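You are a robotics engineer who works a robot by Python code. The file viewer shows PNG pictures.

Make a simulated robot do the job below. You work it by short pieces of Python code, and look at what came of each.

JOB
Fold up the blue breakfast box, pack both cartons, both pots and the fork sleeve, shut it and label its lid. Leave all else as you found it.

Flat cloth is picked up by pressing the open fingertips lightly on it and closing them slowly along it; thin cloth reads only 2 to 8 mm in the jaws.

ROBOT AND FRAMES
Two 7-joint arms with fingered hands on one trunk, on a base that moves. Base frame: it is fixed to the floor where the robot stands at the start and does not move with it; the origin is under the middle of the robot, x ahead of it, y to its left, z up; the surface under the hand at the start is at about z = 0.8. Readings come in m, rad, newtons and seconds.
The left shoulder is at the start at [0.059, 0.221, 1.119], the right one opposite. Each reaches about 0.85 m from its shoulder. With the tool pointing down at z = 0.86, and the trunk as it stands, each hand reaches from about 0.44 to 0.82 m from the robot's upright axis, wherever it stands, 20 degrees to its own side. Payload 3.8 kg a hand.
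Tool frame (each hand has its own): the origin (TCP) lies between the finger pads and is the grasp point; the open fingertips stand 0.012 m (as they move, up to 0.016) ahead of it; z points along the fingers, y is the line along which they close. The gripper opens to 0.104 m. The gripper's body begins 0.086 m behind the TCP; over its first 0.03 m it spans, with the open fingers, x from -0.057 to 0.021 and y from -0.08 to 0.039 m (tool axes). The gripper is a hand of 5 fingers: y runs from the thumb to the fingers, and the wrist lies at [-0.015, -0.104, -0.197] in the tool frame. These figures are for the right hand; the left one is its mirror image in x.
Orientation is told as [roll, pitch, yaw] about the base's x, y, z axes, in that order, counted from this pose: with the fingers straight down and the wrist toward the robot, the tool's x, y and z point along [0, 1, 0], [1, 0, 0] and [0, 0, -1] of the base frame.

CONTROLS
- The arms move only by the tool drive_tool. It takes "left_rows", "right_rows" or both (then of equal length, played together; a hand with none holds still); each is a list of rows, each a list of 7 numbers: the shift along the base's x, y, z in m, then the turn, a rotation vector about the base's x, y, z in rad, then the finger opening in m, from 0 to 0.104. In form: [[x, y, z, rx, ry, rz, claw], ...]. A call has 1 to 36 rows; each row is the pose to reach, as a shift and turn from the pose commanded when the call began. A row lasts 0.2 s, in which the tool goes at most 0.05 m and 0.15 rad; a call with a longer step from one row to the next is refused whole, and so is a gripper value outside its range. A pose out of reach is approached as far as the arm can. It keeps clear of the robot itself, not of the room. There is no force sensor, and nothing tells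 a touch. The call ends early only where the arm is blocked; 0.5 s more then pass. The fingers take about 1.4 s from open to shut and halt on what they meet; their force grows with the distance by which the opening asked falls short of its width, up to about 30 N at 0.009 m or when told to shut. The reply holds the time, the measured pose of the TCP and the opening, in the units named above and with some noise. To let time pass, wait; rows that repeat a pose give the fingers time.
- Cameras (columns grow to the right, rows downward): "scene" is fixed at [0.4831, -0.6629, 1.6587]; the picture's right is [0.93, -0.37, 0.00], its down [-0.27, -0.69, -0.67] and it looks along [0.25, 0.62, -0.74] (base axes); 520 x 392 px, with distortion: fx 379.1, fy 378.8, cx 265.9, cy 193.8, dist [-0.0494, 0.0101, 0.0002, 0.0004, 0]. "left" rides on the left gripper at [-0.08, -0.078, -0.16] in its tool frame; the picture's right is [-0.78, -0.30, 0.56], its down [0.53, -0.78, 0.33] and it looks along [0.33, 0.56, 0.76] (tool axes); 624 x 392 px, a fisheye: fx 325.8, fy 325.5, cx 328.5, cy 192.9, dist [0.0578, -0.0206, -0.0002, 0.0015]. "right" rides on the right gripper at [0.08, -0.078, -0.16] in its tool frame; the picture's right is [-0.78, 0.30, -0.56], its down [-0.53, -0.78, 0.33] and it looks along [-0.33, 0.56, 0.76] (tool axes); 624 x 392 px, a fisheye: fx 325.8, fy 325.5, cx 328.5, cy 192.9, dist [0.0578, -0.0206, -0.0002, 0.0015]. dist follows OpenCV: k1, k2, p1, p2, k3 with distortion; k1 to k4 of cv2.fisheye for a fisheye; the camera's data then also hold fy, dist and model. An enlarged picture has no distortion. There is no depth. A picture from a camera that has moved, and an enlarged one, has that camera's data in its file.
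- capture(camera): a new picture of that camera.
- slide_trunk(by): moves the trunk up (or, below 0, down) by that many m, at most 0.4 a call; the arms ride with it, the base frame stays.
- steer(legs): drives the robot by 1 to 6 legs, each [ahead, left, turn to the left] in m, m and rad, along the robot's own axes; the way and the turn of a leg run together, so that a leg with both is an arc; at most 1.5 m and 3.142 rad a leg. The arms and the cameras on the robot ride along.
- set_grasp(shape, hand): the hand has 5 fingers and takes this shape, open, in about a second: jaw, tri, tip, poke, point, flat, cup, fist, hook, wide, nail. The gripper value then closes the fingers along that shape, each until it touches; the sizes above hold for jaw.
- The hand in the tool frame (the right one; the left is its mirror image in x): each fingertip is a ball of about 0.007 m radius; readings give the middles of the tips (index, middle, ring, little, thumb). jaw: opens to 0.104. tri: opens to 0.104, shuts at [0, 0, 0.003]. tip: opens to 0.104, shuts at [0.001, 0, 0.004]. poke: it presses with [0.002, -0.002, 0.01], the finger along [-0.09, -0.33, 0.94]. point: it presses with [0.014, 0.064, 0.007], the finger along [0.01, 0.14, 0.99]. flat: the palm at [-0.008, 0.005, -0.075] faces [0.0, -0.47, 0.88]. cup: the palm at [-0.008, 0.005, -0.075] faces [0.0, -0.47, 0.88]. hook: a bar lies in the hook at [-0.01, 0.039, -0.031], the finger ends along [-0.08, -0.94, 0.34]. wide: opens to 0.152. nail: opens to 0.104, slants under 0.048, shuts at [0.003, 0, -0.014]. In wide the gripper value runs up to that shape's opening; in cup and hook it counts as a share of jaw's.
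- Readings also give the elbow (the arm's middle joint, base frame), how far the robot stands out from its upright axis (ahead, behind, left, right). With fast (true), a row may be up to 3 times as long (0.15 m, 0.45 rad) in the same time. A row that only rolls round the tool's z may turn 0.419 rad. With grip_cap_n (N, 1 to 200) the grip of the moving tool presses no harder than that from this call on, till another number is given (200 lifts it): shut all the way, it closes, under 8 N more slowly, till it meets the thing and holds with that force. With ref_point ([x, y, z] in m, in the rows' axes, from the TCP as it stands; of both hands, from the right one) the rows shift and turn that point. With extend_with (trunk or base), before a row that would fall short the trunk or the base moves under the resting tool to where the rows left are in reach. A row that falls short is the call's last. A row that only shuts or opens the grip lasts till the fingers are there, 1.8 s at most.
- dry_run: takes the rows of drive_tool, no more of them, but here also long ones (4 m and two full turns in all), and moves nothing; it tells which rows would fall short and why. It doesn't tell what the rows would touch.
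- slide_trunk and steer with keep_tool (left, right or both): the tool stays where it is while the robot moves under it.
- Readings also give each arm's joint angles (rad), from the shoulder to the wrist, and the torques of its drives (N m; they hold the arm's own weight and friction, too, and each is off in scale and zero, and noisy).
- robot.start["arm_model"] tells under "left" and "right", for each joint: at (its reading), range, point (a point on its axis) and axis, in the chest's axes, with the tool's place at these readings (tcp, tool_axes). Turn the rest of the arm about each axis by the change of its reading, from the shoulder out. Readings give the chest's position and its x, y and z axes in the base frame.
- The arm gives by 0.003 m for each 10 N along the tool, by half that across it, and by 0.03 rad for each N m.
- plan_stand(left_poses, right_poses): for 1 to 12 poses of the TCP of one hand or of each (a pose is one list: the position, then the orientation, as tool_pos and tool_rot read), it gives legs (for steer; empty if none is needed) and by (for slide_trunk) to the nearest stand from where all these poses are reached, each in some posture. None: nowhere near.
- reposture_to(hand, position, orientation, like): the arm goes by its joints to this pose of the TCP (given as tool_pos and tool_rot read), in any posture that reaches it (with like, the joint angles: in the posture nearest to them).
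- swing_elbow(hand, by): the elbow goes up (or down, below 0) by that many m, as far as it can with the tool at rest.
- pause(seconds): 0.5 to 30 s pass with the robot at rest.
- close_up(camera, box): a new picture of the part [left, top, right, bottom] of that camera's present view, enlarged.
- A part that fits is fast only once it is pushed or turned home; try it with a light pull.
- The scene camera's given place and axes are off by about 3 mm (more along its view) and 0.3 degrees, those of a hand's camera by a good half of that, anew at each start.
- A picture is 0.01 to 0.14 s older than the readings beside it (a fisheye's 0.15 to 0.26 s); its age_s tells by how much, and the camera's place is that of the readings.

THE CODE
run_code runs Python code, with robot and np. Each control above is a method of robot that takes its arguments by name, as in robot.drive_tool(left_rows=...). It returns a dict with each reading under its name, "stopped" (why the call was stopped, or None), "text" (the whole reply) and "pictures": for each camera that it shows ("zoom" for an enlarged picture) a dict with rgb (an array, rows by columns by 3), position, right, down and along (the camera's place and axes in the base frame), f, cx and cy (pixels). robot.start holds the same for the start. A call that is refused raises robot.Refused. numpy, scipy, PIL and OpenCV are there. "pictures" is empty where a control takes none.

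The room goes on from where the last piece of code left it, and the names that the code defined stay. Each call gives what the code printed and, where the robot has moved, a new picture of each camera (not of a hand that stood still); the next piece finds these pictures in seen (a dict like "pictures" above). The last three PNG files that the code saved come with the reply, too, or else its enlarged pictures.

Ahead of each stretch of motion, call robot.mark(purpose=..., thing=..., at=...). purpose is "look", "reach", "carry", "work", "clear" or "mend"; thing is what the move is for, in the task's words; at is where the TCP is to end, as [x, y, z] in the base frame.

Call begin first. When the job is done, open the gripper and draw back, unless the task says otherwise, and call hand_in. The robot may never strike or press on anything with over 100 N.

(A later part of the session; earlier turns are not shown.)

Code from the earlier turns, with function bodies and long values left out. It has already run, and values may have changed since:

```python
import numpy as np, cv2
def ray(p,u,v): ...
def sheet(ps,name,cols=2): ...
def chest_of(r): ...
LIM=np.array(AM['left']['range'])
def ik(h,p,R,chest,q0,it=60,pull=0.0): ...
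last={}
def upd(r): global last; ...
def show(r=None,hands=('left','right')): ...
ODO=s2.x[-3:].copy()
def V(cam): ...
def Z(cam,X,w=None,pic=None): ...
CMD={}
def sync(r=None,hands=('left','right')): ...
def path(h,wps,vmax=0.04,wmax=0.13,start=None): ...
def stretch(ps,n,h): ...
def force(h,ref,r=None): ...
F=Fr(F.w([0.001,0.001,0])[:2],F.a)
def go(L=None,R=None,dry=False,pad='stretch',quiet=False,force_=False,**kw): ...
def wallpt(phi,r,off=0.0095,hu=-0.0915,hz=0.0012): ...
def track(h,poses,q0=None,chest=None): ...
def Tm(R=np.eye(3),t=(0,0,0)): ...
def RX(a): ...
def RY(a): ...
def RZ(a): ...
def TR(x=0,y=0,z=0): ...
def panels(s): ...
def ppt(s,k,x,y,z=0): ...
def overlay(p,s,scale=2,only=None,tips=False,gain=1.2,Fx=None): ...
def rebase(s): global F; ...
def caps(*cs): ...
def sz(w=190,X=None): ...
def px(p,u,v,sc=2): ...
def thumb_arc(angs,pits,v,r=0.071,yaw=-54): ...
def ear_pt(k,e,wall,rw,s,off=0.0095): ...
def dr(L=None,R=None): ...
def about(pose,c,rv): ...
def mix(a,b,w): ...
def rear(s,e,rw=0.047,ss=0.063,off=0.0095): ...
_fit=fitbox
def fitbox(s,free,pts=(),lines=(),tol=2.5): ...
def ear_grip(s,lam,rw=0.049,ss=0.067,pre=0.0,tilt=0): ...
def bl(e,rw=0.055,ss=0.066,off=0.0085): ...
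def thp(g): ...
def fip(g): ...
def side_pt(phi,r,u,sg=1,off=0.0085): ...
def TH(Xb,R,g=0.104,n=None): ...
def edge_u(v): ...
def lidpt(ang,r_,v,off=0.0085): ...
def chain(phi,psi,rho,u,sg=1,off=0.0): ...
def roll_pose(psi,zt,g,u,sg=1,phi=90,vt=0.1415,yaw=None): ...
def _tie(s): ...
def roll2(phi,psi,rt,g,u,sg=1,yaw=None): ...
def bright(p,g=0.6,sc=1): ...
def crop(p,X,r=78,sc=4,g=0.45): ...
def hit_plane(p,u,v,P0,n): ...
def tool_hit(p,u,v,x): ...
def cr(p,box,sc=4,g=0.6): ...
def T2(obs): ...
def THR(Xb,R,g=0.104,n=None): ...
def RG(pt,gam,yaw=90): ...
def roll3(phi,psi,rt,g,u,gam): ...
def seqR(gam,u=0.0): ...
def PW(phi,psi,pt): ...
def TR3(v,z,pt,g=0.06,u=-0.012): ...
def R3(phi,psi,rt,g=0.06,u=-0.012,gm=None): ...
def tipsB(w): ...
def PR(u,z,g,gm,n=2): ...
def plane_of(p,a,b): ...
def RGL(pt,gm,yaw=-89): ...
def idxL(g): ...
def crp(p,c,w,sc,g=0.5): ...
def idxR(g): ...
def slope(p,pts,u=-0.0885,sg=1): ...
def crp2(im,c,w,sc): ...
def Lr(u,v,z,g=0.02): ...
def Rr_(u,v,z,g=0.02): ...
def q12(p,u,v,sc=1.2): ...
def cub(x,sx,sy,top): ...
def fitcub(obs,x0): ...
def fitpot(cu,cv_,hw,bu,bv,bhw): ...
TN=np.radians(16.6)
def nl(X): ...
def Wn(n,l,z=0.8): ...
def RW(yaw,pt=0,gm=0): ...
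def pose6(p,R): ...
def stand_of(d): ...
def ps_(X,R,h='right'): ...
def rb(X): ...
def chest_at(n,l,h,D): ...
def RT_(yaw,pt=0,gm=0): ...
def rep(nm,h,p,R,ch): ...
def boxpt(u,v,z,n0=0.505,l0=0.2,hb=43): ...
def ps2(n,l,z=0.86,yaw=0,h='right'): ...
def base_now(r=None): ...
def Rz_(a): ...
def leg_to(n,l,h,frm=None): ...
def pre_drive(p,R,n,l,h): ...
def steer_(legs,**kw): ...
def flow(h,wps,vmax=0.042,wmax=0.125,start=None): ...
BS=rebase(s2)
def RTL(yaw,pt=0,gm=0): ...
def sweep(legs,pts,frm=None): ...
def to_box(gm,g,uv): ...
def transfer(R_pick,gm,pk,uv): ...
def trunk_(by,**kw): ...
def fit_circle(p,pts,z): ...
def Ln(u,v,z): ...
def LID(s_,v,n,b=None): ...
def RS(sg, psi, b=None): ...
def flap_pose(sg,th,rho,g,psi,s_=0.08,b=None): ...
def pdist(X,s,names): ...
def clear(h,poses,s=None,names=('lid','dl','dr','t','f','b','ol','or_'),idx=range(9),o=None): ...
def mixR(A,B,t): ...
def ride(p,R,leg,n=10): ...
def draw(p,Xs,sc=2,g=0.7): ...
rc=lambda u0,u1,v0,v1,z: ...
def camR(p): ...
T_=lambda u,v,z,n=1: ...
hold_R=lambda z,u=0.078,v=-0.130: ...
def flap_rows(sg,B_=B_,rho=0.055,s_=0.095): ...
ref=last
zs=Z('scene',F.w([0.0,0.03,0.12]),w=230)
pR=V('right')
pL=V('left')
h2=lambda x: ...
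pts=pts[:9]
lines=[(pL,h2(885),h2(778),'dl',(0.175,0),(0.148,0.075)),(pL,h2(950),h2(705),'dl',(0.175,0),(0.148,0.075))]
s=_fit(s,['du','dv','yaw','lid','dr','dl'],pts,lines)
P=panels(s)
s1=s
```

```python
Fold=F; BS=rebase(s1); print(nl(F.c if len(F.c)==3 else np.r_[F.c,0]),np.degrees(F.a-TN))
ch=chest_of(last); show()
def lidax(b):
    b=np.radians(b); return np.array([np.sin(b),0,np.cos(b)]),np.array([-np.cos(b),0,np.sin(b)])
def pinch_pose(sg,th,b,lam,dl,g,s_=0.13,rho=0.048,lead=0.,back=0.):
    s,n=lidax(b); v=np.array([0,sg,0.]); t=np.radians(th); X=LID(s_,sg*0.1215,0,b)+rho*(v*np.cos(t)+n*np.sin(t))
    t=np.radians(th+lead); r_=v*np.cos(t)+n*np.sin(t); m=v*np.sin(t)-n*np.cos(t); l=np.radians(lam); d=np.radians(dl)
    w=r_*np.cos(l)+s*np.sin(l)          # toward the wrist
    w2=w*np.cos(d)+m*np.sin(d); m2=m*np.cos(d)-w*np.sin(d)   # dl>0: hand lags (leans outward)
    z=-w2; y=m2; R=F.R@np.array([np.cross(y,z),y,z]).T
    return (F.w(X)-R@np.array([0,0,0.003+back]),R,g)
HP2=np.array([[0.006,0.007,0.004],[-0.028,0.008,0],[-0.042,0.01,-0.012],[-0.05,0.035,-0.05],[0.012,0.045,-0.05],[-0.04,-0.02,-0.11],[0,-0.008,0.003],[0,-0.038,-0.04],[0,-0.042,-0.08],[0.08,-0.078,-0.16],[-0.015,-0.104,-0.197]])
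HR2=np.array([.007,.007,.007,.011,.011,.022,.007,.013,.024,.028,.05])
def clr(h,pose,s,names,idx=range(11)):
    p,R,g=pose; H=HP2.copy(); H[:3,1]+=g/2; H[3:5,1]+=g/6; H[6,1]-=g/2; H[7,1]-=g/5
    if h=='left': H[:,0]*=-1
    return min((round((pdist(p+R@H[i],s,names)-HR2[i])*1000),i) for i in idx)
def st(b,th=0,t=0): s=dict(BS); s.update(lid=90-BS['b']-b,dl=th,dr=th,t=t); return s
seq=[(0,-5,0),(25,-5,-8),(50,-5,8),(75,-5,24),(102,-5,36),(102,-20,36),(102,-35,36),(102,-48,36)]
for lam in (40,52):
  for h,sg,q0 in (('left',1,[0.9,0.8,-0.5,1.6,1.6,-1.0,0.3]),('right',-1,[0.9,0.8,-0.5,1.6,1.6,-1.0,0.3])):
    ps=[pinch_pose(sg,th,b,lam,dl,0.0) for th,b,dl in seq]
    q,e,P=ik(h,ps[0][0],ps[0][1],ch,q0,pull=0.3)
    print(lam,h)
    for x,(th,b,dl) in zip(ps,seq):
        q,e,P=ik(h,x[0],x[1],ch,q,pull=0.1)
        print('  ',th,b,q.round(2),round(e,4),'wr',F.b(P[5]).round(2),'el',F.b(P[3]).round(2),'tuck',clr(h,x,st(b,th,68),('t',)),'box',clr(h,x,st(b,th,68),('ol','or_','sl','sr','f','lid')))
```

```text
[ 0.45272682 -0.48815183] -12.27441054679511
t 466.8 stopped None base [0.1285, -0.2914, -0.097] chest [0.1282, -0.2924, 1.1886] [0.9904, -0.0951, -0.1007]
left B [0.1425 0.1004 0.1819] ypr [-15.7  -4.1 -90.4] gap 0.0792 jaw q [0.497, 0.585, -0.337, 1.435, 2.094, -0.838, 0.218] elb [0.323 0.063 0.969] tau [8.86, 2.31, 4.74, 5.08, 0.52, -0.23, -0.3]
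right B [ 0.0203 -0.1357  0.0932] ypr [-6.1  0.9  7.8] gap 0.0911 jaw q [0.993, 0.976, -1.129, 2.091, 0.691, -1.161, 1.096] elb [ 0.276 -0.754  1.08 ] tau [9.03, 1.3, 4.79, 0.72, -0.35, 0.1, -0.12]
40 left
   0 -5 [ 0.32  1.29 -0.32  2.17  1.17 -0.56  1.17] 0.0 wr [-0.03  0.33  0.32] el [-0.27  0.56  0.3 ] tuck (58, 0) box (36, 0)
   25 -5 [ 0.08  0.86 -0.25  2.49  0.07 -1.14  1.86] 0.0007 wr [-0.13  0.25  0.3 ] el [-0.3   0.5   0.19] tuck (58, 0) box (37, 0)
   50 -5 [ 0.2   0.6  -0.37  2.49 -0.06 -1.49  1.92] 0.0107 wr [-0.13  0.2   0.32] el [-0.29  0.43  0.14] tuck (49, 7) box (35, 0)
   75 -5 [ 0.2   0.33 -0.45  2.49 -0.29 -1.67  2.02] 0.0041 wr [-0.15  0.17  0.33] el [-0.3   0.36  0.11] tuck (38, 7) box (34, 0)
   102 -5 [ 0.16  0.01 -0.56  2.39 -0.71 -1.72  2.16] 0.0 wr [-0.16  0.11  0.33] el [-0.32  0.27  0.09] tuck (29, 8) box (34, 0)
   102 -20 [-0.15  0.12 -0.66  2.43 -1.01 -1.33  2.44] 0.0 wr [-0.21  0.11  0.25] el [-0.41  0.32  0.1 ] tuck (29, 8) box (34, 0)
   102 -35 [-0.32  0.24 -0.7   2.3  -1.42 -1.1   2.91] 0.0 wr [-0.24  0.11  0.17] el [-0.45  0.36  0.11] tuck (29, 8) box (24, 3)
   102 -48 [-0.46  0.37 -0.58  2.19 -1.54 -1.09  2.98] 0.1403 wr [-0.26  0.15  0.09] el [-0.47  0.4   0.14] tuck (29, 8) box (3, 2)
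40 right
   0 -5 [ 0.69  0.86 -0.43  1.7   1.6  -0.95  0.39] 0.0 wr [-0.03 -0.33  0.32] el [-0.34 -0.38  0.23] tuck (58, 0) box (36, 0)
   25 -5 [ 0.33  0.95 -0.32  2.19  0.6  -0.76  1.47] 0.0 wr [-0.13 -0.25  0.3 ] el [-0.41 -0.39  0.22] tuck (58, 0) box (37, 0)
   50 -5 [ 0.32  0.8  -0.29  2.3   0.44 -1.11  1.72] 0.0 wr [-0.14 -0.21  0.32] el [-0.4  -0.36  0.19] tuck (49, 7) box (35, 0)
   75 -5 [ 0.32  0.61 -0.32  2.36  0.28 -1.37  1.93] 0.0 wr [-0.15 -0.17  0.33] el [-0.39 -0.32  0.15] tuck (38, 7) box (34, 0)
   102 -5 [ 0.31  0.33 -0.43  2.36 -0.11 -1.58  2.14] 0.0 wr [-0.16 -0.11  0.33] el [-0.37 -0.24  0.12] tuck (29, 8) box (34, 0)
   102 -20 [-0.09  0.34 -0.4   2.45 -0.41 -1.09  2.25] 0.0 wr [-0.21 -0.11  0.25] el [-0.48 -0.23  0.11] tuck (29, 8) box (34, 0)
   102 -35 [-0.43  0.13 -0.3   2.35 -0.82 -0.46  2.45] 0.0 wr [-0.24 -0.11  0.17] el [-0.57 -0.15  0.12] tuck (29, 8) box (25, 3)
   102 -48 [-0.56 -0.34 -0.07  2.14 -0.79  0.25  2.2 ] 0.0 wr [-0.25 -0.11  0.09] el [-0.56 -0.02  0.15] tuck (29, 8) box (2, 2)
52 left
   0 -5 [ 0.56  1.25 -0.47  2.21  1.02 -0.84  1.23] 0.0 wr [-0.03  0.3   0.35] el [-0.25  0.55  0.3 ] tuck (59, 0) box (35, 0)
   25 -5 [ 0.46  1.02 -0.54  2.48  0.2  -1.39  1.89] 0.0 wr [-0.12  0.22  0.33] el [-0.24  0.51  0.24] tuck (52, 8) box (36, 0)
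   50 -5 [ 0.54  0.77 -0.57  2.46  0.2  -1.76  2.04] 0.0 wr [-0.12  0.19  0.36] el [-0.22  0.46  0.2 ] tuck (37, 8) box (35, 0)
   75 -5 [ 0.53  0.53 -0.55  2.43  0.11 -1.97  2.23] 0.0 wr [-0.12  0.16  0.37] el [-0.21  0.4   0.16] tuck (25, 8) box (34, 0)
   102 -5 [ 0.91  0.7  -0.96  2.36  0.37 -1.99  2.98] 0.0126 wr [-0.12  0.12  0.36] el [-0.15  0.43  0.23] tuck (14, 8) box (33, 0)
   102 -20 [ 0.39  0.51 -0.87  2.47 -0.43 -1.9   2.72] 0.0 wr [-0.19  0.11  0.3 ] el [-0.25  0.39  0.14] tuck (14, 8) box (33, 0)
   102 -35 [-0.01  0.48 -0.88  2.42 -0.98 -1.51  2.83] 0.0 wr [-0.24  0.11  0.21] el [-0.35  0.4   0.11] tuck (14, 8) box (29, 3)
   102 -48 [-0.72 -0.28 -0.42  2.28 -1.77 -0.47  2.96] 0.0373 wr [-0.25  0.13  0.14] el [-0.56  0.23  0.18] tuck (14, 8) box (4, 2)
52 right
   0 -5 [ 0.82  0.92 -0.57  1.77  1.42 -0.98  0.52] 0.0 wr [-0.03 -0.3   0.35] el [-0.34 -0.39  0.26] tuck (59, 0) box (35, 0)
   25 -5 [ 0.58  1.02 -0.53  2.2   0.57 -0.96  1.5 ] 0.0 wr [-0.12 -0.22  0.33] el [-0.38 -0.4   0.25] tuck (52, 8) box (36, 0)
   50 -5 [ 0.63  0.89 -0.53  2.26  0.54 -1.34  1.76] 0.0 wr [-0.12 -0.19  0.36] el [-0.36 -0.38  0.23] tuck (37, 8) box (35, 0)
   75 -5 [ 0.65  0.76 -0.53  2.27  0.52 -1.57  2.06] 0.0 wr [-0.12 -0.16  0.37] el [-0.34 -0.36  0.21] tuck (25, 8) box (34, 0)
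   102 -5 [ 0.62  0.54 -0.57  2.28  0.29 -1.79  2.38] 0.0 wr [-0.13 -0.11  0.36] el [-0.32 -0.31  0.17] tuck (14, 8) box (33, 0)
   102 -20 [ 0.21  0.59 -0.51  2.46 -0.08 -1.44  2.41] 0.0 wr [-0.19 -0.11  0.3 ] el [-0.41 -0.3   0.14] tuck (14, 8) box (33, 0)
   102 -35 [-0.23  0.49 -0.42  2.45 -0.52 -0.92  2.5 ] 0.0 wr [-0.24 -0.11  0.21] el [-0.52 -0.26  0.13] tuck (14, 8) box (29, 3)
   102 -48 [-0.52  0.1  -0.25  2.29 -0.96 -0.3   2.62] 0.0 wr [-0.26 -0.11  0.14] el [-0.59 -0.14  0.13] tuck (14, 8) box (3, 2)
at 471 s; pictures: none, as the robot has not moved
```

```python
cn,cl=nl(np.r_[F.c[:2],0]); hd=np.degrees(F.a-TN)
def tuck_pose(t,b,dl,g,rho=0.056,v=0.0,back=0.):
    s,n=lidax(b); tt=np.radians(t); r_=s*np.cos(tt)+n*np.sin(tt); m=s*np.sin(tt)-n*np.cos(tt); d=np.radians(dl)
    X=LID(0.18,v,0,b)+rho*r_; w2=r_*np.cos(d)+m*np.sin(d); m2=m*np.cos(d)-r_*np.sin(d)
    R=F.R@np.array([np.cross(m2,-w2),m2,-w2]).T
    return (F.w(X)-R@np.array([0,0,0.003+back]),R,g)
seq=[(0,-5,0),(12,-5,-10),(25,-5,-8),(50,-5,10),(75,-5,26),(102,-5,38),(102,-20,38),(102,-35,38),(102,-46,38)]
tseq=[(0,-5,0),(20,-5,-12),(50,-5,5),(80,-5,25),(110,-5,40)]
def run(h,ps,q0,chh):
    q,e,P=ik(h,ps[0][0],ps[0][1],chh,q0,pull=0.3); ms=[];es=[];o=[]
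    for x in ps:
        q,e,P=ik(h,x[0],x[1],chh,q,pull=0.1); ms.append(np.minimum(q-LIM[:,0],LIM[:,1]-q).min()); es.append(e); o.append((q,e,P))
    return min(ms),max(es),o
for lam in (45,55):
  for d in (0.52,0.58,0.64,0.70):
    for D in (0.1,0,-0.1,-0.2):
        chh=chest_at(cn-d*np.cos(np.radians(hd)),cl-d*np.sin(np.radians(hd)),hd,D)
        m,e,o=run('right',[pinch_pose(-1,th,b,lam,dl,0.0) for th,b,dl in seq],[0.9,0.8,-0.5,1.6,1.6,-1.0,0.3],chh)
        m2,e2,o2=run('right',[tuck_pose(t,b,dl,0.0) for t,b,dl in tseq],[1.5,0.4,-1.2,1.4,1.0,-1.4,1.0],chh)
        print(lam,d,D,'flap m %.2f e %.3f'%(m,e),o[0][0].round(1),o[5][0].round(1),o[-1][0].round(1),F.b(o[-1][2][3]).round(2),'| tuck m %.2f e %.3f'%(m2,e2))
```

```text
45 0.52 0.1 flap m 0.02 e 0.043 [ 0.6  0.7 -0.6  1.4  1.4 -0.7  0.3] [ 0.2  0.  -0.3  1.9 -0.3 -1.3  2.1] [-0.4 -0.3 -0.1  1.8 -1.6 -0.1  3. ] [-0.58 -0.13  0.22] | tuck m 0.57 e 0.000
45 0.52 0 flap m 0.03 e 0.000 [ 0.8  0.9 -0.6  1.7  1.4 -0.9  0.6] [ 0.5  0.3 -0.5  2.1 -0.1 -1.7  2.3] [-0.3 -0.1 -0.3  2.1 -1.5 -0.3  3. ] [-0.58 -0.19  0.11] | tuck m 0.38 e 0.000
45 0.52 -0.1 flap m 0.02 e 0.007 [ 1.1  0.9 -0.5  1.8  1.4 -1.1  0.8] [ 1.1  0.6 -0.7  2.2  0.4 -2.   2.6] [ 0.1  0.5 -0.6  2.4 -1.  -1.   2.8] [-0.47 -0.34  0.01] | tuck m 0.26 e 0.000
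45 0.52 -0.2 flap m 0.02 e 0.052 [ 1.5  1.  -0.5  1.8  1.5 -1.3  0.9] [ 1.9  0.8 -1.   2.2  1.  -1.9  2.9] [ 1.   0.7 -1.1  2.5 -0.7 -1.7  2.9] [-0.27 -0.39 -0.02] | tuck m 0.21 e 0.000
45 0.58 0.1 flap m 0.02 e 0.153 [ 0.8  0.5 -0.6  1.   1.4 -0.8  0.1] [ 0.3  0.  -0.3  1.7 -0.3 -1.2  2.1] [-0.3 -0.3  0.   1.6 -1.6 -0.1  3. ] [-0.63 -0.13  0.22] | tuck m 0.59 e 0.000
45 0.58 0 flap m 0.15 e 0.000 [ 1.   0.7 -0.6  1.4  1.4 -0.9  0.5] [ 0.7  0.2 -0.5  1.9 -0.  -1.6  2.3] [-0.1 -0.1 -0.2  1.9 -1.3 -0.4  2.8] [-0.58 -0.18  0.1 ] | tuck m 0.57 e 0.000
45 0.58 -0.1 flap m 0.17 e 0.000 [ 1.3  0.8 -0.6  1.5  1.4 -1.1  0.7] [ 1.2  0.5 -0.7  2.   0.3 -1.8  2.5] [ 0.2  0.3 -0.5  2.3 -0.9 -0.9  2.7] [-0.5  -0.3  -0.01] | tuck m 0.45 e 0.000
45 0.58 -0.2 flap m 0.02 e 0.003 [ 1.6  0.8 -0.6  1.5  1.4 -1.3  0.8] [ 1.8  0.6 -0.9  2.   0.8 -1.9  2.7] [ 0.8  0.7 -0.8  2.5 -0.5 -1.5  2.7] [-0.35 -0.39 -0.04] | tuck m 0.38 e 0.000
45 0.64 0.1 flap m 0.02 e 0.177 [ 1.2  0.2 -0.5  0.2  1.5 -0.8 -0.4] [ 0.5  0.  -0.3  1.4 -0.2 -1.1  2.1] [-0.1 -0.1 -0.2  1.4 -1.3 -0.3  3. ] [-0.63 -0.2   0.2 ] | tuck m 0.29 e 0.000
45 0.64 0 flap m 0.20 e 0.000 [ 1.2  0.5 -0.6  1.   1.4 -1.   0.2] [ 0.8  0.2 -0.5  1.6 -0.  -1.5  2.2] [ 0.1 -0.1 -0.2  1.7 -1.3 -0.3  2.8] [-0.58 -0.17  0.1 ] | tuck m 0.41 e 0.000
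45 0.64 -0.1 flap m 0.30 e 0.000 [ 1.4  0.6 -0.6  1.2  1.4 -1.1  0.5] [ 1.2  0.4 -0.7  1.8  0.3 -1.7  2.4] [ 0.3  0.2 -0.4  2.1 -0.8 -0.8  2.6] [-0.52 -0.27 -0.01] | tuck m 0.36 e 0.000
45 0.64 -0.2 flap m 0.20 e 0.000 [ 1.7  0.6 -0.6  1.2  1.4 -1.3  0.6] [ 1.8  0.5 -0.9  1.8  0.7 -1.8  2.6] [ 0.8  0.5 -0.6  2.3 -0.5 -1.3  2.6] [-0.4  -0.35 -0.06] | tuck m 0.23 e 0.011
45 0.7 0.1 flap m 0.04 e 0.051 [ 1.3  0.2 -1.2  0.2  2.3 -0.7 -0.3] [ 0.9  0.2 -0.8  1.   0.1 -1.   2.5] [ 0.2 -0.2  0.   1.2 -1.5 -0.1  3. ] [-0.59 -0.16  0.23] | tuck m 0.20 e 0.044
45 0.7 0 flap m 0.10 e 0.013 [ 1.5  0.2 -0.6  0.3  1.5 -0.9 -0.1] [ 1.   0.2 -0.6  1.3  0.1 -1.3  2.3] [ 0.3 -0.1 -0.2  1.5 -1.3 -0.3  2.9] [-0.58 -0.17  0.11] | tuck m 0.23 e 0.029
45 0.7 -0.1 flap m 0.42 e 0.000 [ 1.6  0.4 -0.6  0.6  1.4 -1.1  0.2] [ 1.3  0.3 -0.7  1.5  0.3 -1.6  2.3] [ 0.5  0.1 -0.4  1.9 -0.8 -0.7  2.6] [-0.53 -0.25  0.  ] | tuck m 0.23 e 0.031
45 0.7 -0.2 flap m 0.31 e 0.000 [ 1.9  0.4 -0.6  0.7  1.4 -1.2  0.4] [ 1.8  0.4 -0.8  1.5  0.6 -1.7  2.4] [ 0.9  0.4 -0.6  2.1 -0.5 -1.1  2.6] [-0.44 -0.32 -0.06] | tuck m 0.19 e 0.048
55 0.52 0.1 flap m 0.03 e 0.000 [ 0.7  0.8 -0.7  1.5  1.2 -0.8  0.5] [ 0.3  0.2 -0.4  1.9 -0.1 -1.5  2.2] [-0.4 -0.4 -0.   1.8 -1.4 -0.   2.7] [-0.58 -0.11  0.23] | tuck m 0.57 e 0.000
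55 0.52 0 flap m 0.18 e 0.000 [ 0.9  0.9 -0.7  1.7  1.2 -1.   0.7] [ 0.7  0.4 -0.6  2.1  0.3 -1.8  2.4] [-0.2  0.2 -0.4  2.2 -0.9 -0.7  2.6] [-0.55 -0.26  0.1 ] | tuck m 0.38 e 0.000
55 0.52 -0.1 flap m 0.02 e 0.015 [ 1.2  0.9 -0.6  1.8  1.3 -1.2  0.8] [ 1.4  0.7 -0.9  2.1  0.8 -1.9  2.8] [ 0.3  0.7 -0.7  2.5 -0.7 -1.3  2.8] [-0.4  -0.39  0.04] | tuck m 0.26 e 0.000
55 0.52 -0.2 flap m 0.02 e 0.063 [ 1.7  0.9 -0.7  1.8  1.4 -1.4  0.9] [ 2.1  0.8 -1.1  2.   1.3 -1.9  2.9] [ 1.2  0.7 -1.   2.5 -0.3 -1.8  2.9] [-0.23 -0.38  0.02] | tuck m 0.21 e 0.000
55 0.58 0.1 flap m 0.09 e 0.000 [ 0.9  0.6 -0.7  1.1  1.3 -0.8  0.3] [ 0.5  0.1 -0.4  1.6 -0.  -1.4  2.2] [-0.2 -0.3 -0.   1.6 -1.2 -0.1  2.7] [-0.58 -0.13  0.21] | tuck m 0.59 e 0.000
55 0.58 0 flap m 0.29 e 0.000 [ 1.1  0.7 -0.7  1.4  1.2 -1.   0.6] [ 0.9  0.4 -0.6  1.8  0.3 -1.7  2.4] [-0.   0.1 -0.4  2.  -0.8 -0.7  2.6] [-0.55 -0.25  0.09] | tuck m 0.57 e 0.000
55 0.58 -0.1 flap m 0.16 e 0.000 [ 1.4  0.8 -0.7  1.5  1.3 -1.2  0.7] [ 1.4  0.6 -0.8  1.9  0.7 -1.8  2.6] [ 0.4  0.5 -0.6  2.3 -0.6 -1.2  2.7] [-0.45 -0.35  0.02] | tuck m 0.45 e 0.000
55 0.58 -0.2 flap m 0.02 e 0.011 [ 1.7  0.8 -0.7  1.5  1.4 -1.3  0.8] [ 2.   0.7 -1.1  1.8  1.1 -1.8  2.7] [ 1.   0.7 -0.8  2.5 -0.2 -1.6  2.8] [-0.32 -0.4   0.  ] | tuck m 0.38 e 0.000
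55 0.64 0.1 flap m 0.12 e 0.000 [ 1.1  0.3 -0.7  0.5  1.4 -0.8 -0.1] [ 0.7  0.1 -0.5  1.3  0.  -1.3  2.2] [ 0.1 -0.3  0.   1.4 -1.3 -0.2  2.8] [-0.58 -0.14  0.22] | tuck m 0.29 e 0.000
55 0.64 0 flap m 0.42 e 0.000 [ 1.2  0.5 -0.7  1.   1.3 -1.   0.4] [ 1.   0.3 -0.6  1.5  0.3 -1.6  2.3] [ 0.1  0.1 -0.3  1.8 -0.7 -0.6  2.5] [-0.56 -0.24  0.09] | tuck m 0.41 e 0.000
55 0.64 -0.1 flap m 0.26 e 0.000 [ 1.5  0.6 -0.7  1.2  1.3 -1.1  0.5] [ 1.4  0.5 -0.8  1.6  0.6 -1.8  2.5] [ 0.5  0.4 -0.5  2.1 -0.5 -1.1  2.6] [-0.48 -0.32  0.02] | tuck m 0.36 e 0.000
55 0.64 -0.2 flap m 0.18 e 0.000 [ 1.8  0.6 -0.7  1.2  1.3 -1.3  0.6] [ 1.9  0.5 -1.   1.6  1.  -1.8  2.6] [ 1.1  0.7 -0.8  2.3 -0.1 -1.5  2.7] [-0.37 -0.39  0.  ] | tuck m 0.23 e 0.011
55 0.7 0.1 flap m 0.06 e 0.043 [ 1.3  0.2 -1.2  0.2  2.  -0.7 -0.2] [ 1.2  0.3 -1.2  0.9  0.6 -1.   2.5] [ 0.3 -0.3  0.2  1.2 -1.6 -0.1  2.9] [-0.58 -0.13  0.24] | tuck m 0.20 e 0.044
55 0.7 0 flap m 0.22 e 0.006 [ 1.5  0.2 -0.7  0.3  1.4 -0.9 -0.1] [ 1.2  0.2 -0.7  1.2  0.3 -1.4  2.3] [ 0.3  0.1 -0.3  1.6 -0.7 -0.6  2.6] [-0.56 -0.23  0.11] | tuck m 0.23 e 0.029
55 0.7 -0.1 flap m 0.38 e 0.000 [ 1.7  0.4 -0.7  0.7  1.3 -1.1  0.3] [ 1.5  0.3 -0.8  1.3  0.5 -1.6  2.4] [ 0.6  0.3 -0.5  1.9 -0.5 -1.   2.5] [-0.5  -0.3   0.02] | tuck m 0.23 e 0.031
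55 0.7 -0.2 flap m 0.27 e 0.000 [ 2.   0.4 -0.7  0.7  1.3 -1.3  0.4] [ 1.9  0.4 -0.9  1.3  0.8 -1.7  2.4] [ 1.1  0.5 -0.7  2.1 -0.2 -1.3  2.6] [-0.41 -0.36 -0.01] | tuck m 0.19 e 0.048
at 471 s; pictures: none, as the robot has not moved
```

```python
print(ODO, base_now())
d=0.61; tgt=(cn-d*np.cos(np.radians(hd)),cl-d*np.sin(np.radians(hd)),hd); print(tgt,leg_to(*tgt))
print([k for k in last if 'stand' in k], [last[k] for k in last if 'stand' in k])
```

```text
[0. 0. 0.] (array([ 0.1285, -0.2914,  0.    ]), -0.097)
(np.float64(-0.14332895433396198), np.float64(-0.3584694959067959), np.float64(-12.27441054679511)) [-0.16263616530982844, -0.0949464570769498, 0.17249577804796654]
['stands out'] [[0.647, 0.333, 0.446, 0.521]]
at 471 s; pictures: none, as the robot has not moved
```

```python
LAM=55
preL=pinch_pose(1,0,-3,LAM,0,0.05,back=0.07); preR=tuck_pose(0,-3,0,0.056,back=0.055)
pL0,RL0,_=CMD['left']; pR0,RR0,_=CMD['right']
pl=flow('left',[(pL0+F.R@[0.016,0.01,0],RL0,0.075),(F.w([0.175,0.19,0.195]),mixR(RL0,preL[1],0.3),0.06),(F.w([0.15,0.245,0.24]),mixR(RL0,preL[1],0.65),0.05),preL])
pr_=flow('right',[(pR0+[0,0,0.02],RR0,0.104,1.2),(F.w([-0.015,-0.13,0.17]),mixR(RR0,preR[1],0.3),0.09),(F.w([-0.02,-0.08,0.31]),mixR(RR0,preR[1],0.7),0.06),(F.w([0.015,-0.035,0.378]),preR[1],0.056),preR])
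n=max(len(pl),len(pr_)); a=stretch(pl,n,'left'); b=stretch(pr_,n,'right'); print(len(pl),len(pr_))
for h,x in (('left',a),('right',b)):
    m,em,o=track(h,x); print(h,round(m,2),round(em,4),o[-1][0].round(2)); print(clear(h,x,names=('lid','dl','dr','t'),o=o)); print(clear(h,x,s=st(5),names=('lid','dl','dr','t'),o=o))
print(F.b(preL[0]),F.b(preR[0]))
go(L=pl,R=pr_,dry=True)
```

```text
9 11
left 0.34 0.0 [ 0.54  1.25 -0.22  2.17  1.25 -1.06  1.07]
20(6) 32(6) 40(6) 44(6) 48(6) 53(6) 53(6) 49(6) 41(6) 37(6) 42(6)
2(6) 13(6) 19(6) 22(6) 28(6) 36(6) 40(6) 42(6) 42(6) 45(0) 38(0)
right 0.21 0.0 [ 1.91  0.42 -1.32  1.65  1.21 -1.56  1.03]
0(3) 10(3) 30(3) 31(3) 31(3) 29(3) 43(3) 37(0) 34(0) 28(0) 34(6)
12(0) 28(0) 56(3) 64(3) 71(3) 76(3) 84(3) 83(0) 71(0) 47(0) 27(0)
[0.08666673 0.21137108 0.27453799] [8.12132289e-02 3.57745154e-19 3.78597083e-01]
dry 11 rows: every row is in reach
at 474 s; pictures: scene, left
```

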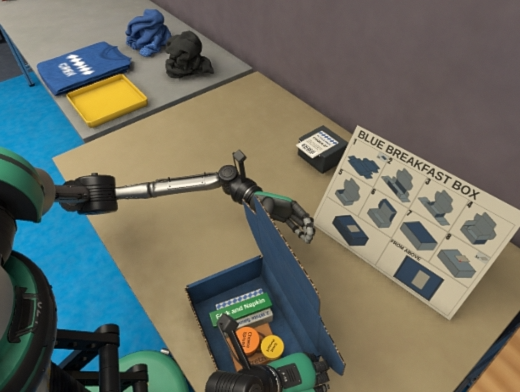

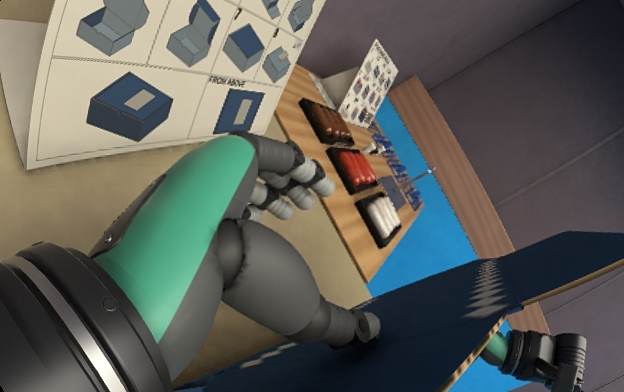

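```python
robot.mark(purpose='reach',thing='tuck flap and left dust flap of the lid',at=preR[0].tolist())
r=go(L=pl,R=pr_)
leg=leg_to(*tgt); print(leg)
r=upd(robot.steer(legs=[leg],keep_tool='both')); print(r['stopped'],r['text'][:200]); show(r)
P_,a_=base_now(); print(nl(P_),np.degrees(a_-TN))
for h in CMD: print(h,(1000*(np.array(r[h+'_tool_pos'])-CMD[h][0])).round(1))
sync(r)
caps()
sheet([overlay(V('right'),BS,1),overlay(V('left'),BS,1),overlay(Z('scene',F.w([0.03,0.0,0.15]),w=230),BS,1)],'a.png')
```

```text
t 478.3 stopped None base [0.1286, -0.2914, -0.097] chest [0.128, -0.2923, 1.1878] [0.9901, -0.0951, -0.1029]
left B [0.0859 0.2107 0.2737] ypr [  0.1   3.4 -34.8] gap 0.0498 jaw q [0.679, 1.354, -0.387, 2.176, 1.288, -0.965, 1.115] elb [0.277 0.201 1.136] tau [6.02, 4.38, 7.85, 0.2, -0.3, 0.9, -0.19]
right B [ 0.0793 -0.0009  0.3782] ypr [0.1 3.  0.2] gap 0.0557 jaw q [1.742, 0.368, -1.11, 1.662, 1.054, -1.695, 0.969] elb [ 0.419 -0.625  1.215] tau [17.07, -0.11, 7.89, 0.1, -0.49, 0.35, -0.01]
  err left [-0.7 -0.7 -0.8] rot [ 0.2 -0.4  0.2] tipsB [[0.1177, 0.2036, 0.2761], [0.1179, 0.2172, 0.2658], [0.1192, 0.2343, 0.2601], [0.122, 0.2519, 0.2614], [0.0536, 0.2088, 0.2686]]
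  err right [-1.9 -0.9 -0.4] rot [ 0.2 -0.   0.1] tipsB [[0.1145, 0.0052, 0.3764], [0.1148, -0.0124, 0.3752], [0.1154, -0.0276, 0.38], [0.1152, -0.0435, 0.3918], [0.043, -0.001, 0.3733]]
[-0.16273628360830183, -0.09494753360149095, 0.17249577804796654]
None t: 482.7
left_tool_pos: [0.647, -0.1209, 1.073]
left_tool_rot: [-0.611, -0.049, 0.075]
left_finger_gap: 0.0498
left_shape: jaw
left_fingertips: [[-0.0062, 0.0319, 0.0037], [0.0109, 0.0315, 0.0044], [0
t 482.7 stopped None base [-0.033, -0.3876, 0.076] chest [-0.0335, -0.3838, 1.1901] [0.992, 0.0749, -0.1019]
left B [0.0899 0.2114 0.273 ] ypr [ -0.    2.8 -35. ] gap 0.0498 jaw q [1.265, 0.607, -0.635, 1.105, 1.278, -1.152, 0.389] elb [0.216 0.006 1.108] tau [12.61, 0.81, 5.94, 3.98, 0.2, 0.91, -0.16]
right B [ 0.0825 -0.0025  0.3772] ypr [ 0.2  2.8 -0.1] gap 0.0557 jaw q [1.845, -0.009, -1.152, 0.7, 0.927, -1.417, 0.642] elb [ 0.305 -0.552  1.245] tau [21.58, 0.47, 4.63, 2.0, -0.31, 0.44, -0.01]
[-0.14235746 -0.36201811] -12.245520757005744
left [ 3.2  0.3 -1.5]
right [ 1.5 -2.4 -1.4]
at 483 s; pictures: scene, right, left, a.png
```

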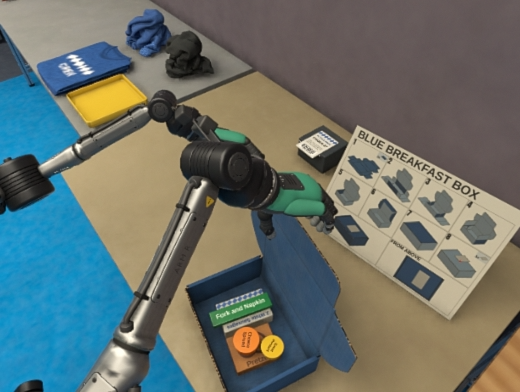

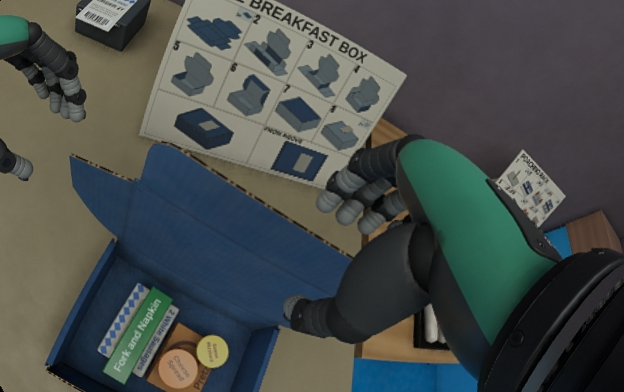

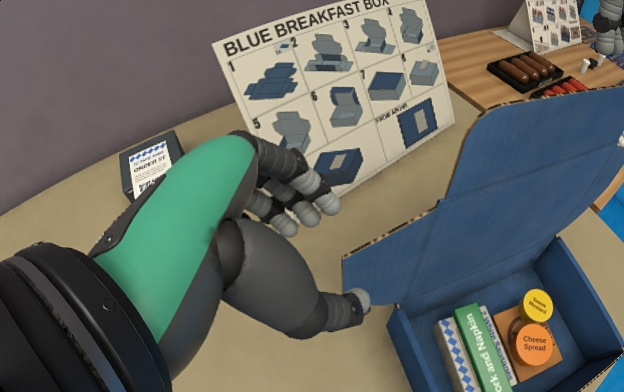

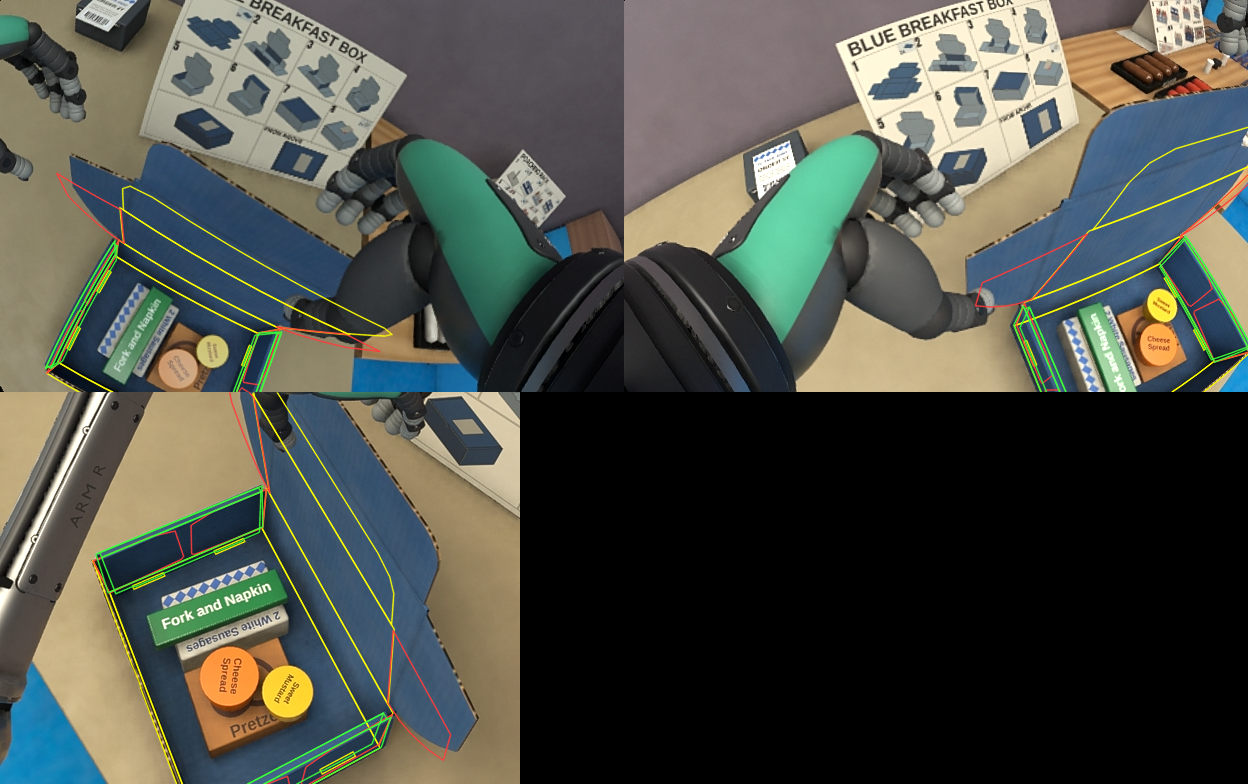

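```python
pR=V('right'); pL=V('left'); zs=Z('scene',F.w([0.03,0.0,0.15]),w=230)
pts=[(pR,70,154,'dl',0.148,0.075),(pR,137,181,'dl',0.175,0),(pL,342,257,'dl',0.148,0.075),(pL,439,204,'dl',0.175,0),(zs,478,717-392,'dr',0.148,-0.075),(zs,459,751-392,'dr',0.078,-0.075),(zs,428,611-392,'lid',0.18,-0.1225),(zs,262,487-392,'sl',0,-0.089),(zs,98,557-392,'sl',0,0.089),(pL,561,237,'sr',0,0.089),(pR,113,238,'sl',0,-0.089),(pR,277,329,'sr',0,0.089)]
lines=[(pR,200,163,'t',(0.078,-0.097),(0.078,0.097)),(pR,330,243,'t',(0.078,-0.097),(0.078,0.097)),(pL,520,101,'t',(0.078,-0.097),(0.078,0.097)),(pL,610,86,'t',(0.078,-0.097),(0.078,0.097))]
s=_fit(BS,['du','dv','yaw','lid','dr','dl','t'],pts,lines)
P=panels(s); print([round(float(np.linalg.norm(np.cross(F.w((P[k][0]@[a,b,0,1])[:3])-p['position'],ray(p,u,v)))*1000),1) for p,u,v,k,a,b in pts])
sheet([overlay(pR,s,1),overlay(pL,s,1),overlay(zs,s,1)],'a.png')
print((P['t'][0]@[0.056,0,0,1])[:3],(P['dl'][0]@[0.13,0.048,0,1])[:3],(P['dr'][0]@[0.13,-0.048,0,1])[:3])
```

```text
{'du': np.float64(0.0032), 'dv': np.float64(0.0008), 'yaw': np.float64(0.6), 'lid': np.float64(0.5), 'dr': np.float64(-0.4), 'dl': np.float64(1.6), 't': np.float64(1.7)} rms mm 1.75
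[0.5, 1.4, 2.3, 2.2, 0.8, 2.0, 2.0, 3.9, 6.0, 2.1, 3.9, 5.5]
[0.11087254 0.00199325 0.32076506] [0.10362134 0.17140462 0.21492483] [ 0.10902258 -0.16753686  0.21483724]
at 483 s; pictures: a.png
```

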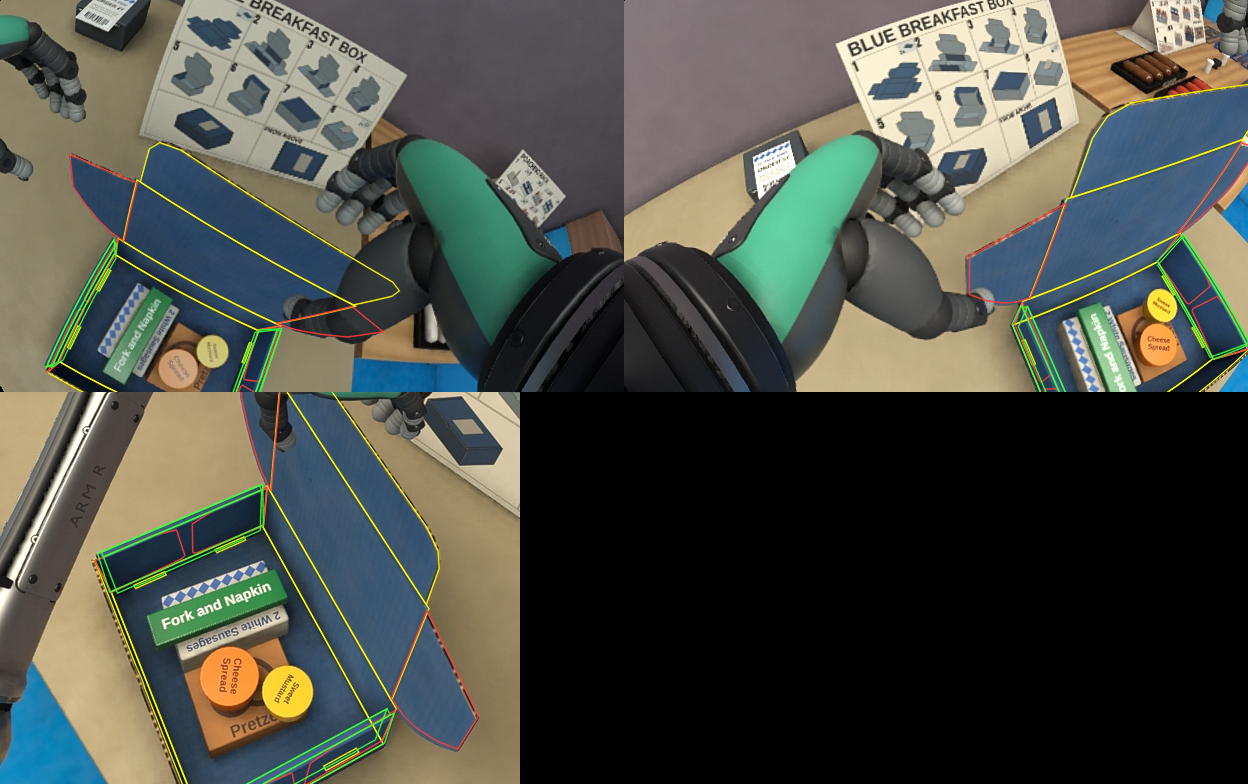

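```python
BS=rebase(s); b0=90-BS['b']-BS['lid']; print(b0)
g0=tuck_pose(1,b0,0,0.05)
pr_=flow('right',[tuck_pose(1,b0,0,0.056,back=0.03),g0])
TS=[(10,3,-11),(20,4,-14),(32,5,-11),(44,6,-3),(56,7,5),(68,8,13),(80,9,20),(92,10,26),(104,11,31),(116,11,35)]
fold=path('right',[tuck_pose(t,b,dl,0.0) for t,b,dl in TS],start=(g0[0],g0[1],0.0))
m,em,o=track('right',pr_+fold); print(len(pr_),len(fold),m,em,o[-1][0].round(2),F.b(o[-1][2][5]).round(2),F.b(o[-1][2][3]).round(2))
robot.mark(purpose='reach',thing='tuck flap of the lid',at=g0[0].tolist())
r=go(R=pr_)
ref=last
r=go(R=[(g0[0],g0[1],0.0)],grip_cap_n=24); print(force('right',ref))
caps('right','left')
sheet([overlay(V('right'),BS,1),overlay(V('left'),BS,1)],'a.png')
```

```text
3.0746233177335034
2 15 0.2025658222795907 0.014852290300522665 [ 1.28  0.36 -1.55  1.46 -0.74 -1.19  1.87] [-0.15 -0.02  0.22] [-0.31 -0.29  0.28]
dry 2 rows: right hand would fall short: row 1, 2 (row 1: the arm is stretched; short by 0.017 m and 0.035 rad; no clear posture reaches the last pose from here; it does with the base 0.1 m ahead and 0.0 to the left; it does with the tool turned by [0.401, -0.332, -0.017] rad about the base axes; with extend_with the robot looks for a place from which the rows are in reach)
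right fingertips at the last pose, as now bent (base frame): [[0.717, -0.319, 1.119], [0.718, -0.336, 1.119], [0.721, -0.352, 1.123], [0.724, -0.367, 1.135], [0.647, -0.331, 1.122]]
Traceback (most recent call last):
  File "code246", line 8, in <module>
    r=go(R=pr_)
  File "code34", line 12, in go
    if not ok and not force_: raise RuntimeError('not in reach; nothing moved')
                              ^^^^^^^^^^^^^^^^^^^^^^^^^^^^^^^^^^^^^^^^^^^^^^^^^
RuntimeError: not in reach; nothing moved
at 483 s; pictures: scene
```

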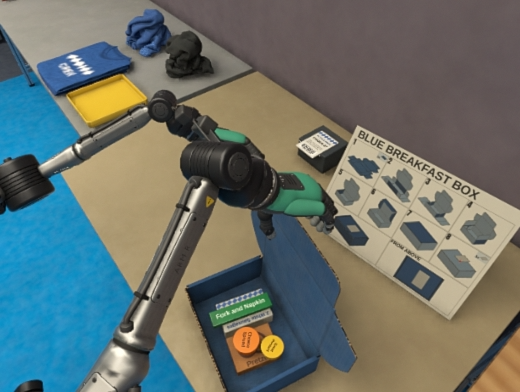

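```python
VT=-0.03
g0=tuck_pose(3,b0,-14,0.05,v=VT)
pr_=flow('right',[tuck_pose(3,b0,-14,0.056,back=0.035,v=VT),g0])
TS=[(11,3,-14),(21,4,-14),(32,5,-11),(44,6,-3),(56,7,5),(68,8,13),(80,9,20),(92,10,26),(104,11,31),(116,11,35)]
fold=path('right',[tuck_pose(t,b,dl,0.0,v=VT) for t,b,dl in TS],start=(g0[0],g0[1],0.0),wmax=0.14)
m,em,o=track('right',pr_+fold); print(len(pr_),len(fold),m,em,[round(float(x[0][3]),2) for x in o]); print(clear('right',pr_,names=('t',)))
go(R=pr_+fold,dry=True)
robot.mark(purpose='reach',thing='tuck flap of the lid',at=g0[0].tolist())
r=go(R=pr_)
ref=last
r=go(R=[(g0[0],g0[1],0.0)],grip_cap_n=24); print(force('right',ref))
caps('right','left')
sheet([overlay(V('right'),BS,1),overlay(V('left'),BS,1)],'a.png')
```

```text
3 12 0.5251320256036323 4.813898813639567e-08 [0.91, 1.05, 1.04, 1.16, 1.27, 1.36, 1.43, 1.54, 1.59, 1.63, 1.66, 1.67, 1.65, 1.61, 1.52]
26(0) 23(0) 15(1)
dry 15 rows: every row is in reach
t 483.9 stopped None base [-0.0329, -0.3875, 0.076] chest [-0.0347, -0.3845, 1.1895] [0.9921, 0.0749, -0.1011]
right B [ 0.1048 -0.0293  0.3245] ypr [-0.  14.2  0.2] gap 0.0497 jaw q [1.67, 0.204, -1.21, 1.049, 0.75, -1.243, 0.813] elb [ 0.314 -0.612  1.2  ] tau [21.82, -0.73, 6.95, 1.48, -0.42, 0.45, -0.05]
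  err right [-0.8  0.7  0.8] rot [ 0.2 -0.2  0. ] tipsB [[0.1362, -0.0238, 0.3283], [0.1372, -0.0402, 0.3286], [0.1367, -0.0568, 0.3328], [0.1348, -0.0722, 0.3446], [0.0731, -0.0286, 0.3131]]
t 487.4 stopped None base [-0.0329, -0.3875, 0.076] chest [-0.0344, -0.3843, 1.1894] [0.992, 0.075, -0.1015]
right B [ 0.1045 -0.0282  0.3247] ypr [ 0.4 13.8  0.1] gap 0.0 jaw q [1.67, 0.201, -1.208, 1.045, 0.754, -1.241, 0.805] elb [ 0.313 -0.612  1.194] tau [22.26, -0.35, 7.62, 1.83, -0.56, 0.56, 0.1]
  err right [-1.1  1.8  1. ] rot [0.1 0.1 0.4] tipsB [[0.1068, -0.0225, 0.3221], [0.1082, -0.0381, 0.3216], [0.1078, -0.0565, 0.3246], [0.1086, -0.071, 0.3378], [0.0952, -0.029, 0.3203]]
[-0.2  0.1 -1. ]
at 487 s; pictures: scene, right, a.png
```

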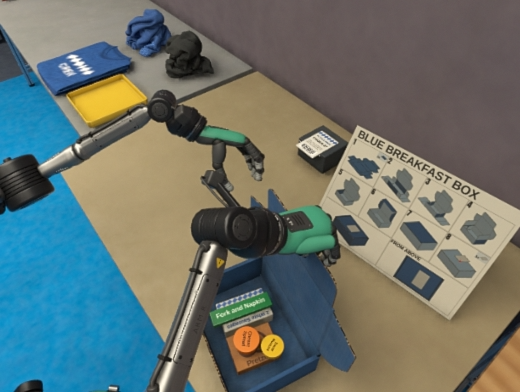

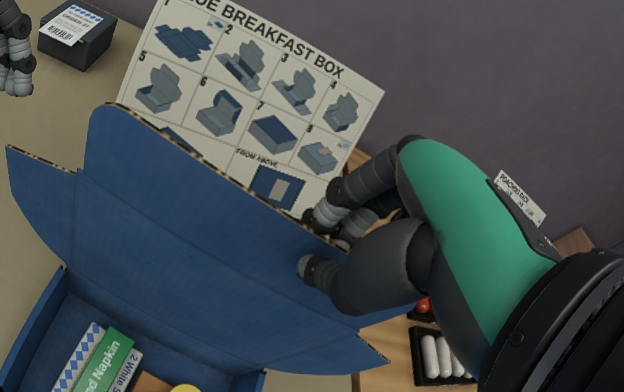

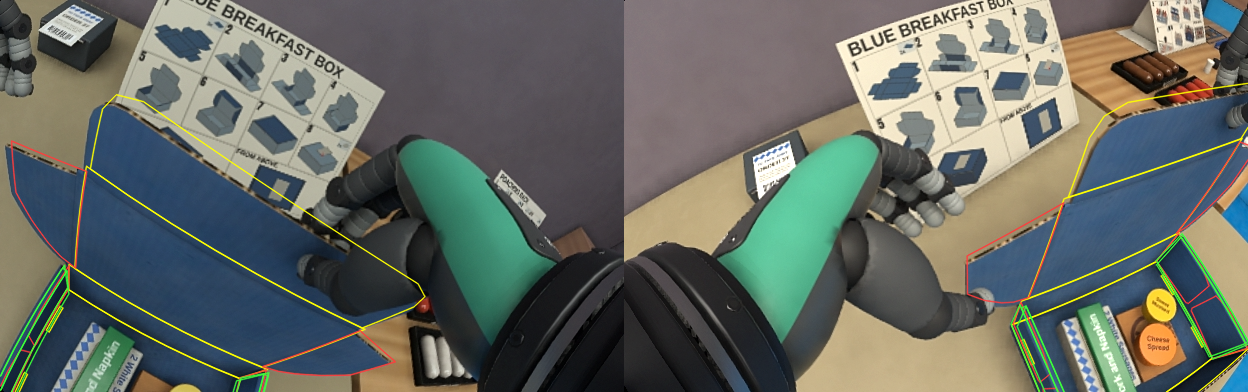

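```python
robot.mark(purpose='work',thing='tuck flap of the lid (crease it)',at=fold[-1][0].tolist())
r=go(R=fold[:6]); print(force('right',ref))
caps('left','scene')
s=st(7,1,56)
sheet([overlay(V('left'),s,1),overlay(Z('scene',F.w([0.03,0.0,0.15]),w=230),s,1)],'a.png')
```

```text
t 489.1 stopped None base [-0.033, -0.3875, 0.076] chest [-0.0367, -0.384, 1.1884] [0.9922, 0.075, -0.0998]
right B [ 0.0733 -0.0267  0.3217] ypr [ 0.7 41.5 -0.2] gap 0.0 jaw q [1.515, 0.456, -1.339, 1.606, 0.161, -1.157, 1.292] elb [ 0.303 -0.683  1.147] tau [9.45, 1.02, 2.85, -0.65, 0.6, -0.41, 0.04]
  err right [-5.7  3.3 11.3] rot [-0.1 -0.5  0.5] tipsB [[0.0794, -0.0207, 0.3224], [0.0781, -0.0366, 0.3207], [0.0755, -0.054, 0.3238], [0.0709, -0.0695, 0.3352], [0.0687, -0.0255, 0.3159]]
[-8.2 -0.  14.1]
at 489 s; pictures: scene, right, a.png
```

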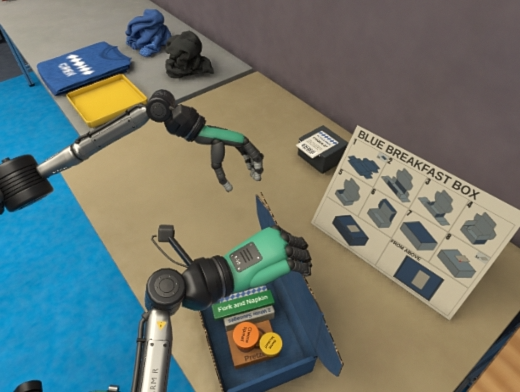

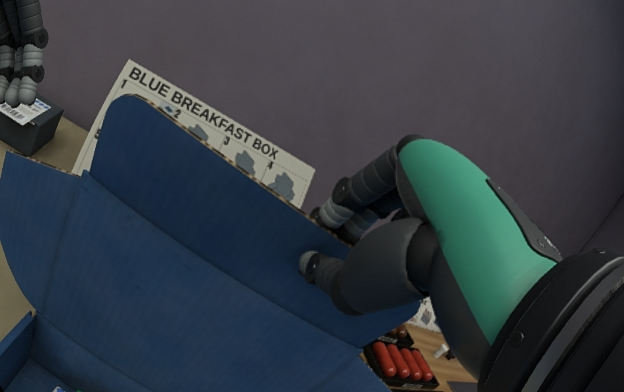

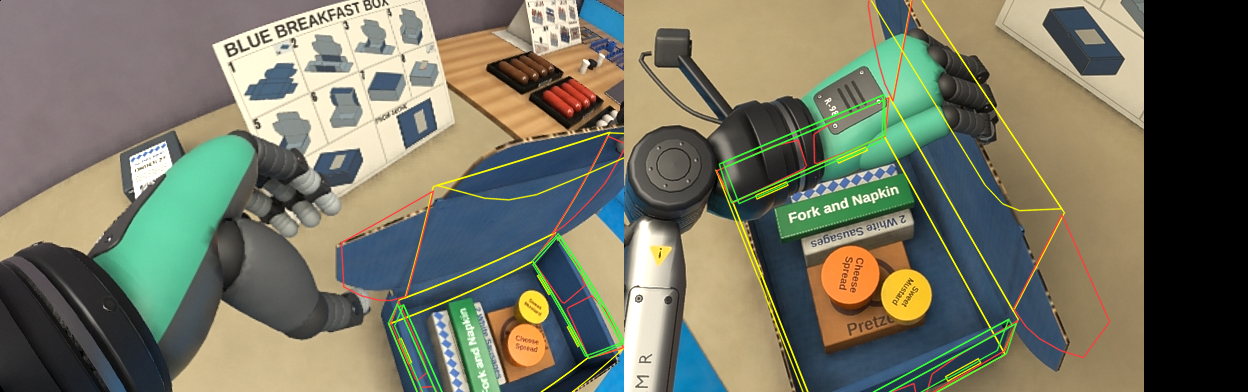

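```python
caps(); pR=V('right'); pL=V('left'); zs=Z('scene',F.w([0.03,0.0,0.12]),w=230); zL=Z('left',F.w([0.07,0.06,0.2]),w=330)
sheet([bright(zs,0.7,2)],'a.png',cols=1); sheet([bright(pL,0.6,2)],'b.png',cols=1); sheet([bright(pR,0.6,2)],'c.png',cols=1)
show()
```

```text
t 489.1 stopped None base [-0.033, -0.3875, 0.076] chest [-0.0367, -0.384, 1.1884] [0.9922, 0.075, -0.0998]
left B [0.086  0.2099 0.2748] ypr [ -0.6   3.  -35. ] gap 0.0498 jaw q [1.265, 0.609, -0.635, 1.107, 1.276, -1.152, 0.389] elb [0.215 0.011 1.11 ] tau [12.29, 0.81, 5.86, 3.83, 0.15, 0.91, -0.18]
right B [ 0.0733 -0.0267  0.3217] ypr [ 0.7 41.5 -0.2] gap 0.0 jaw q [1.515, 0.456, -1.339, 1.606, 0.161, -1.157, 1.292] elb [ 0.303 -0.683  1.147] tau [9.45, 1.02, 2.85, -0.65, 0.6, -0.41, 0.04]
at 489 s; pictures: a.png, b.png, c.png
```

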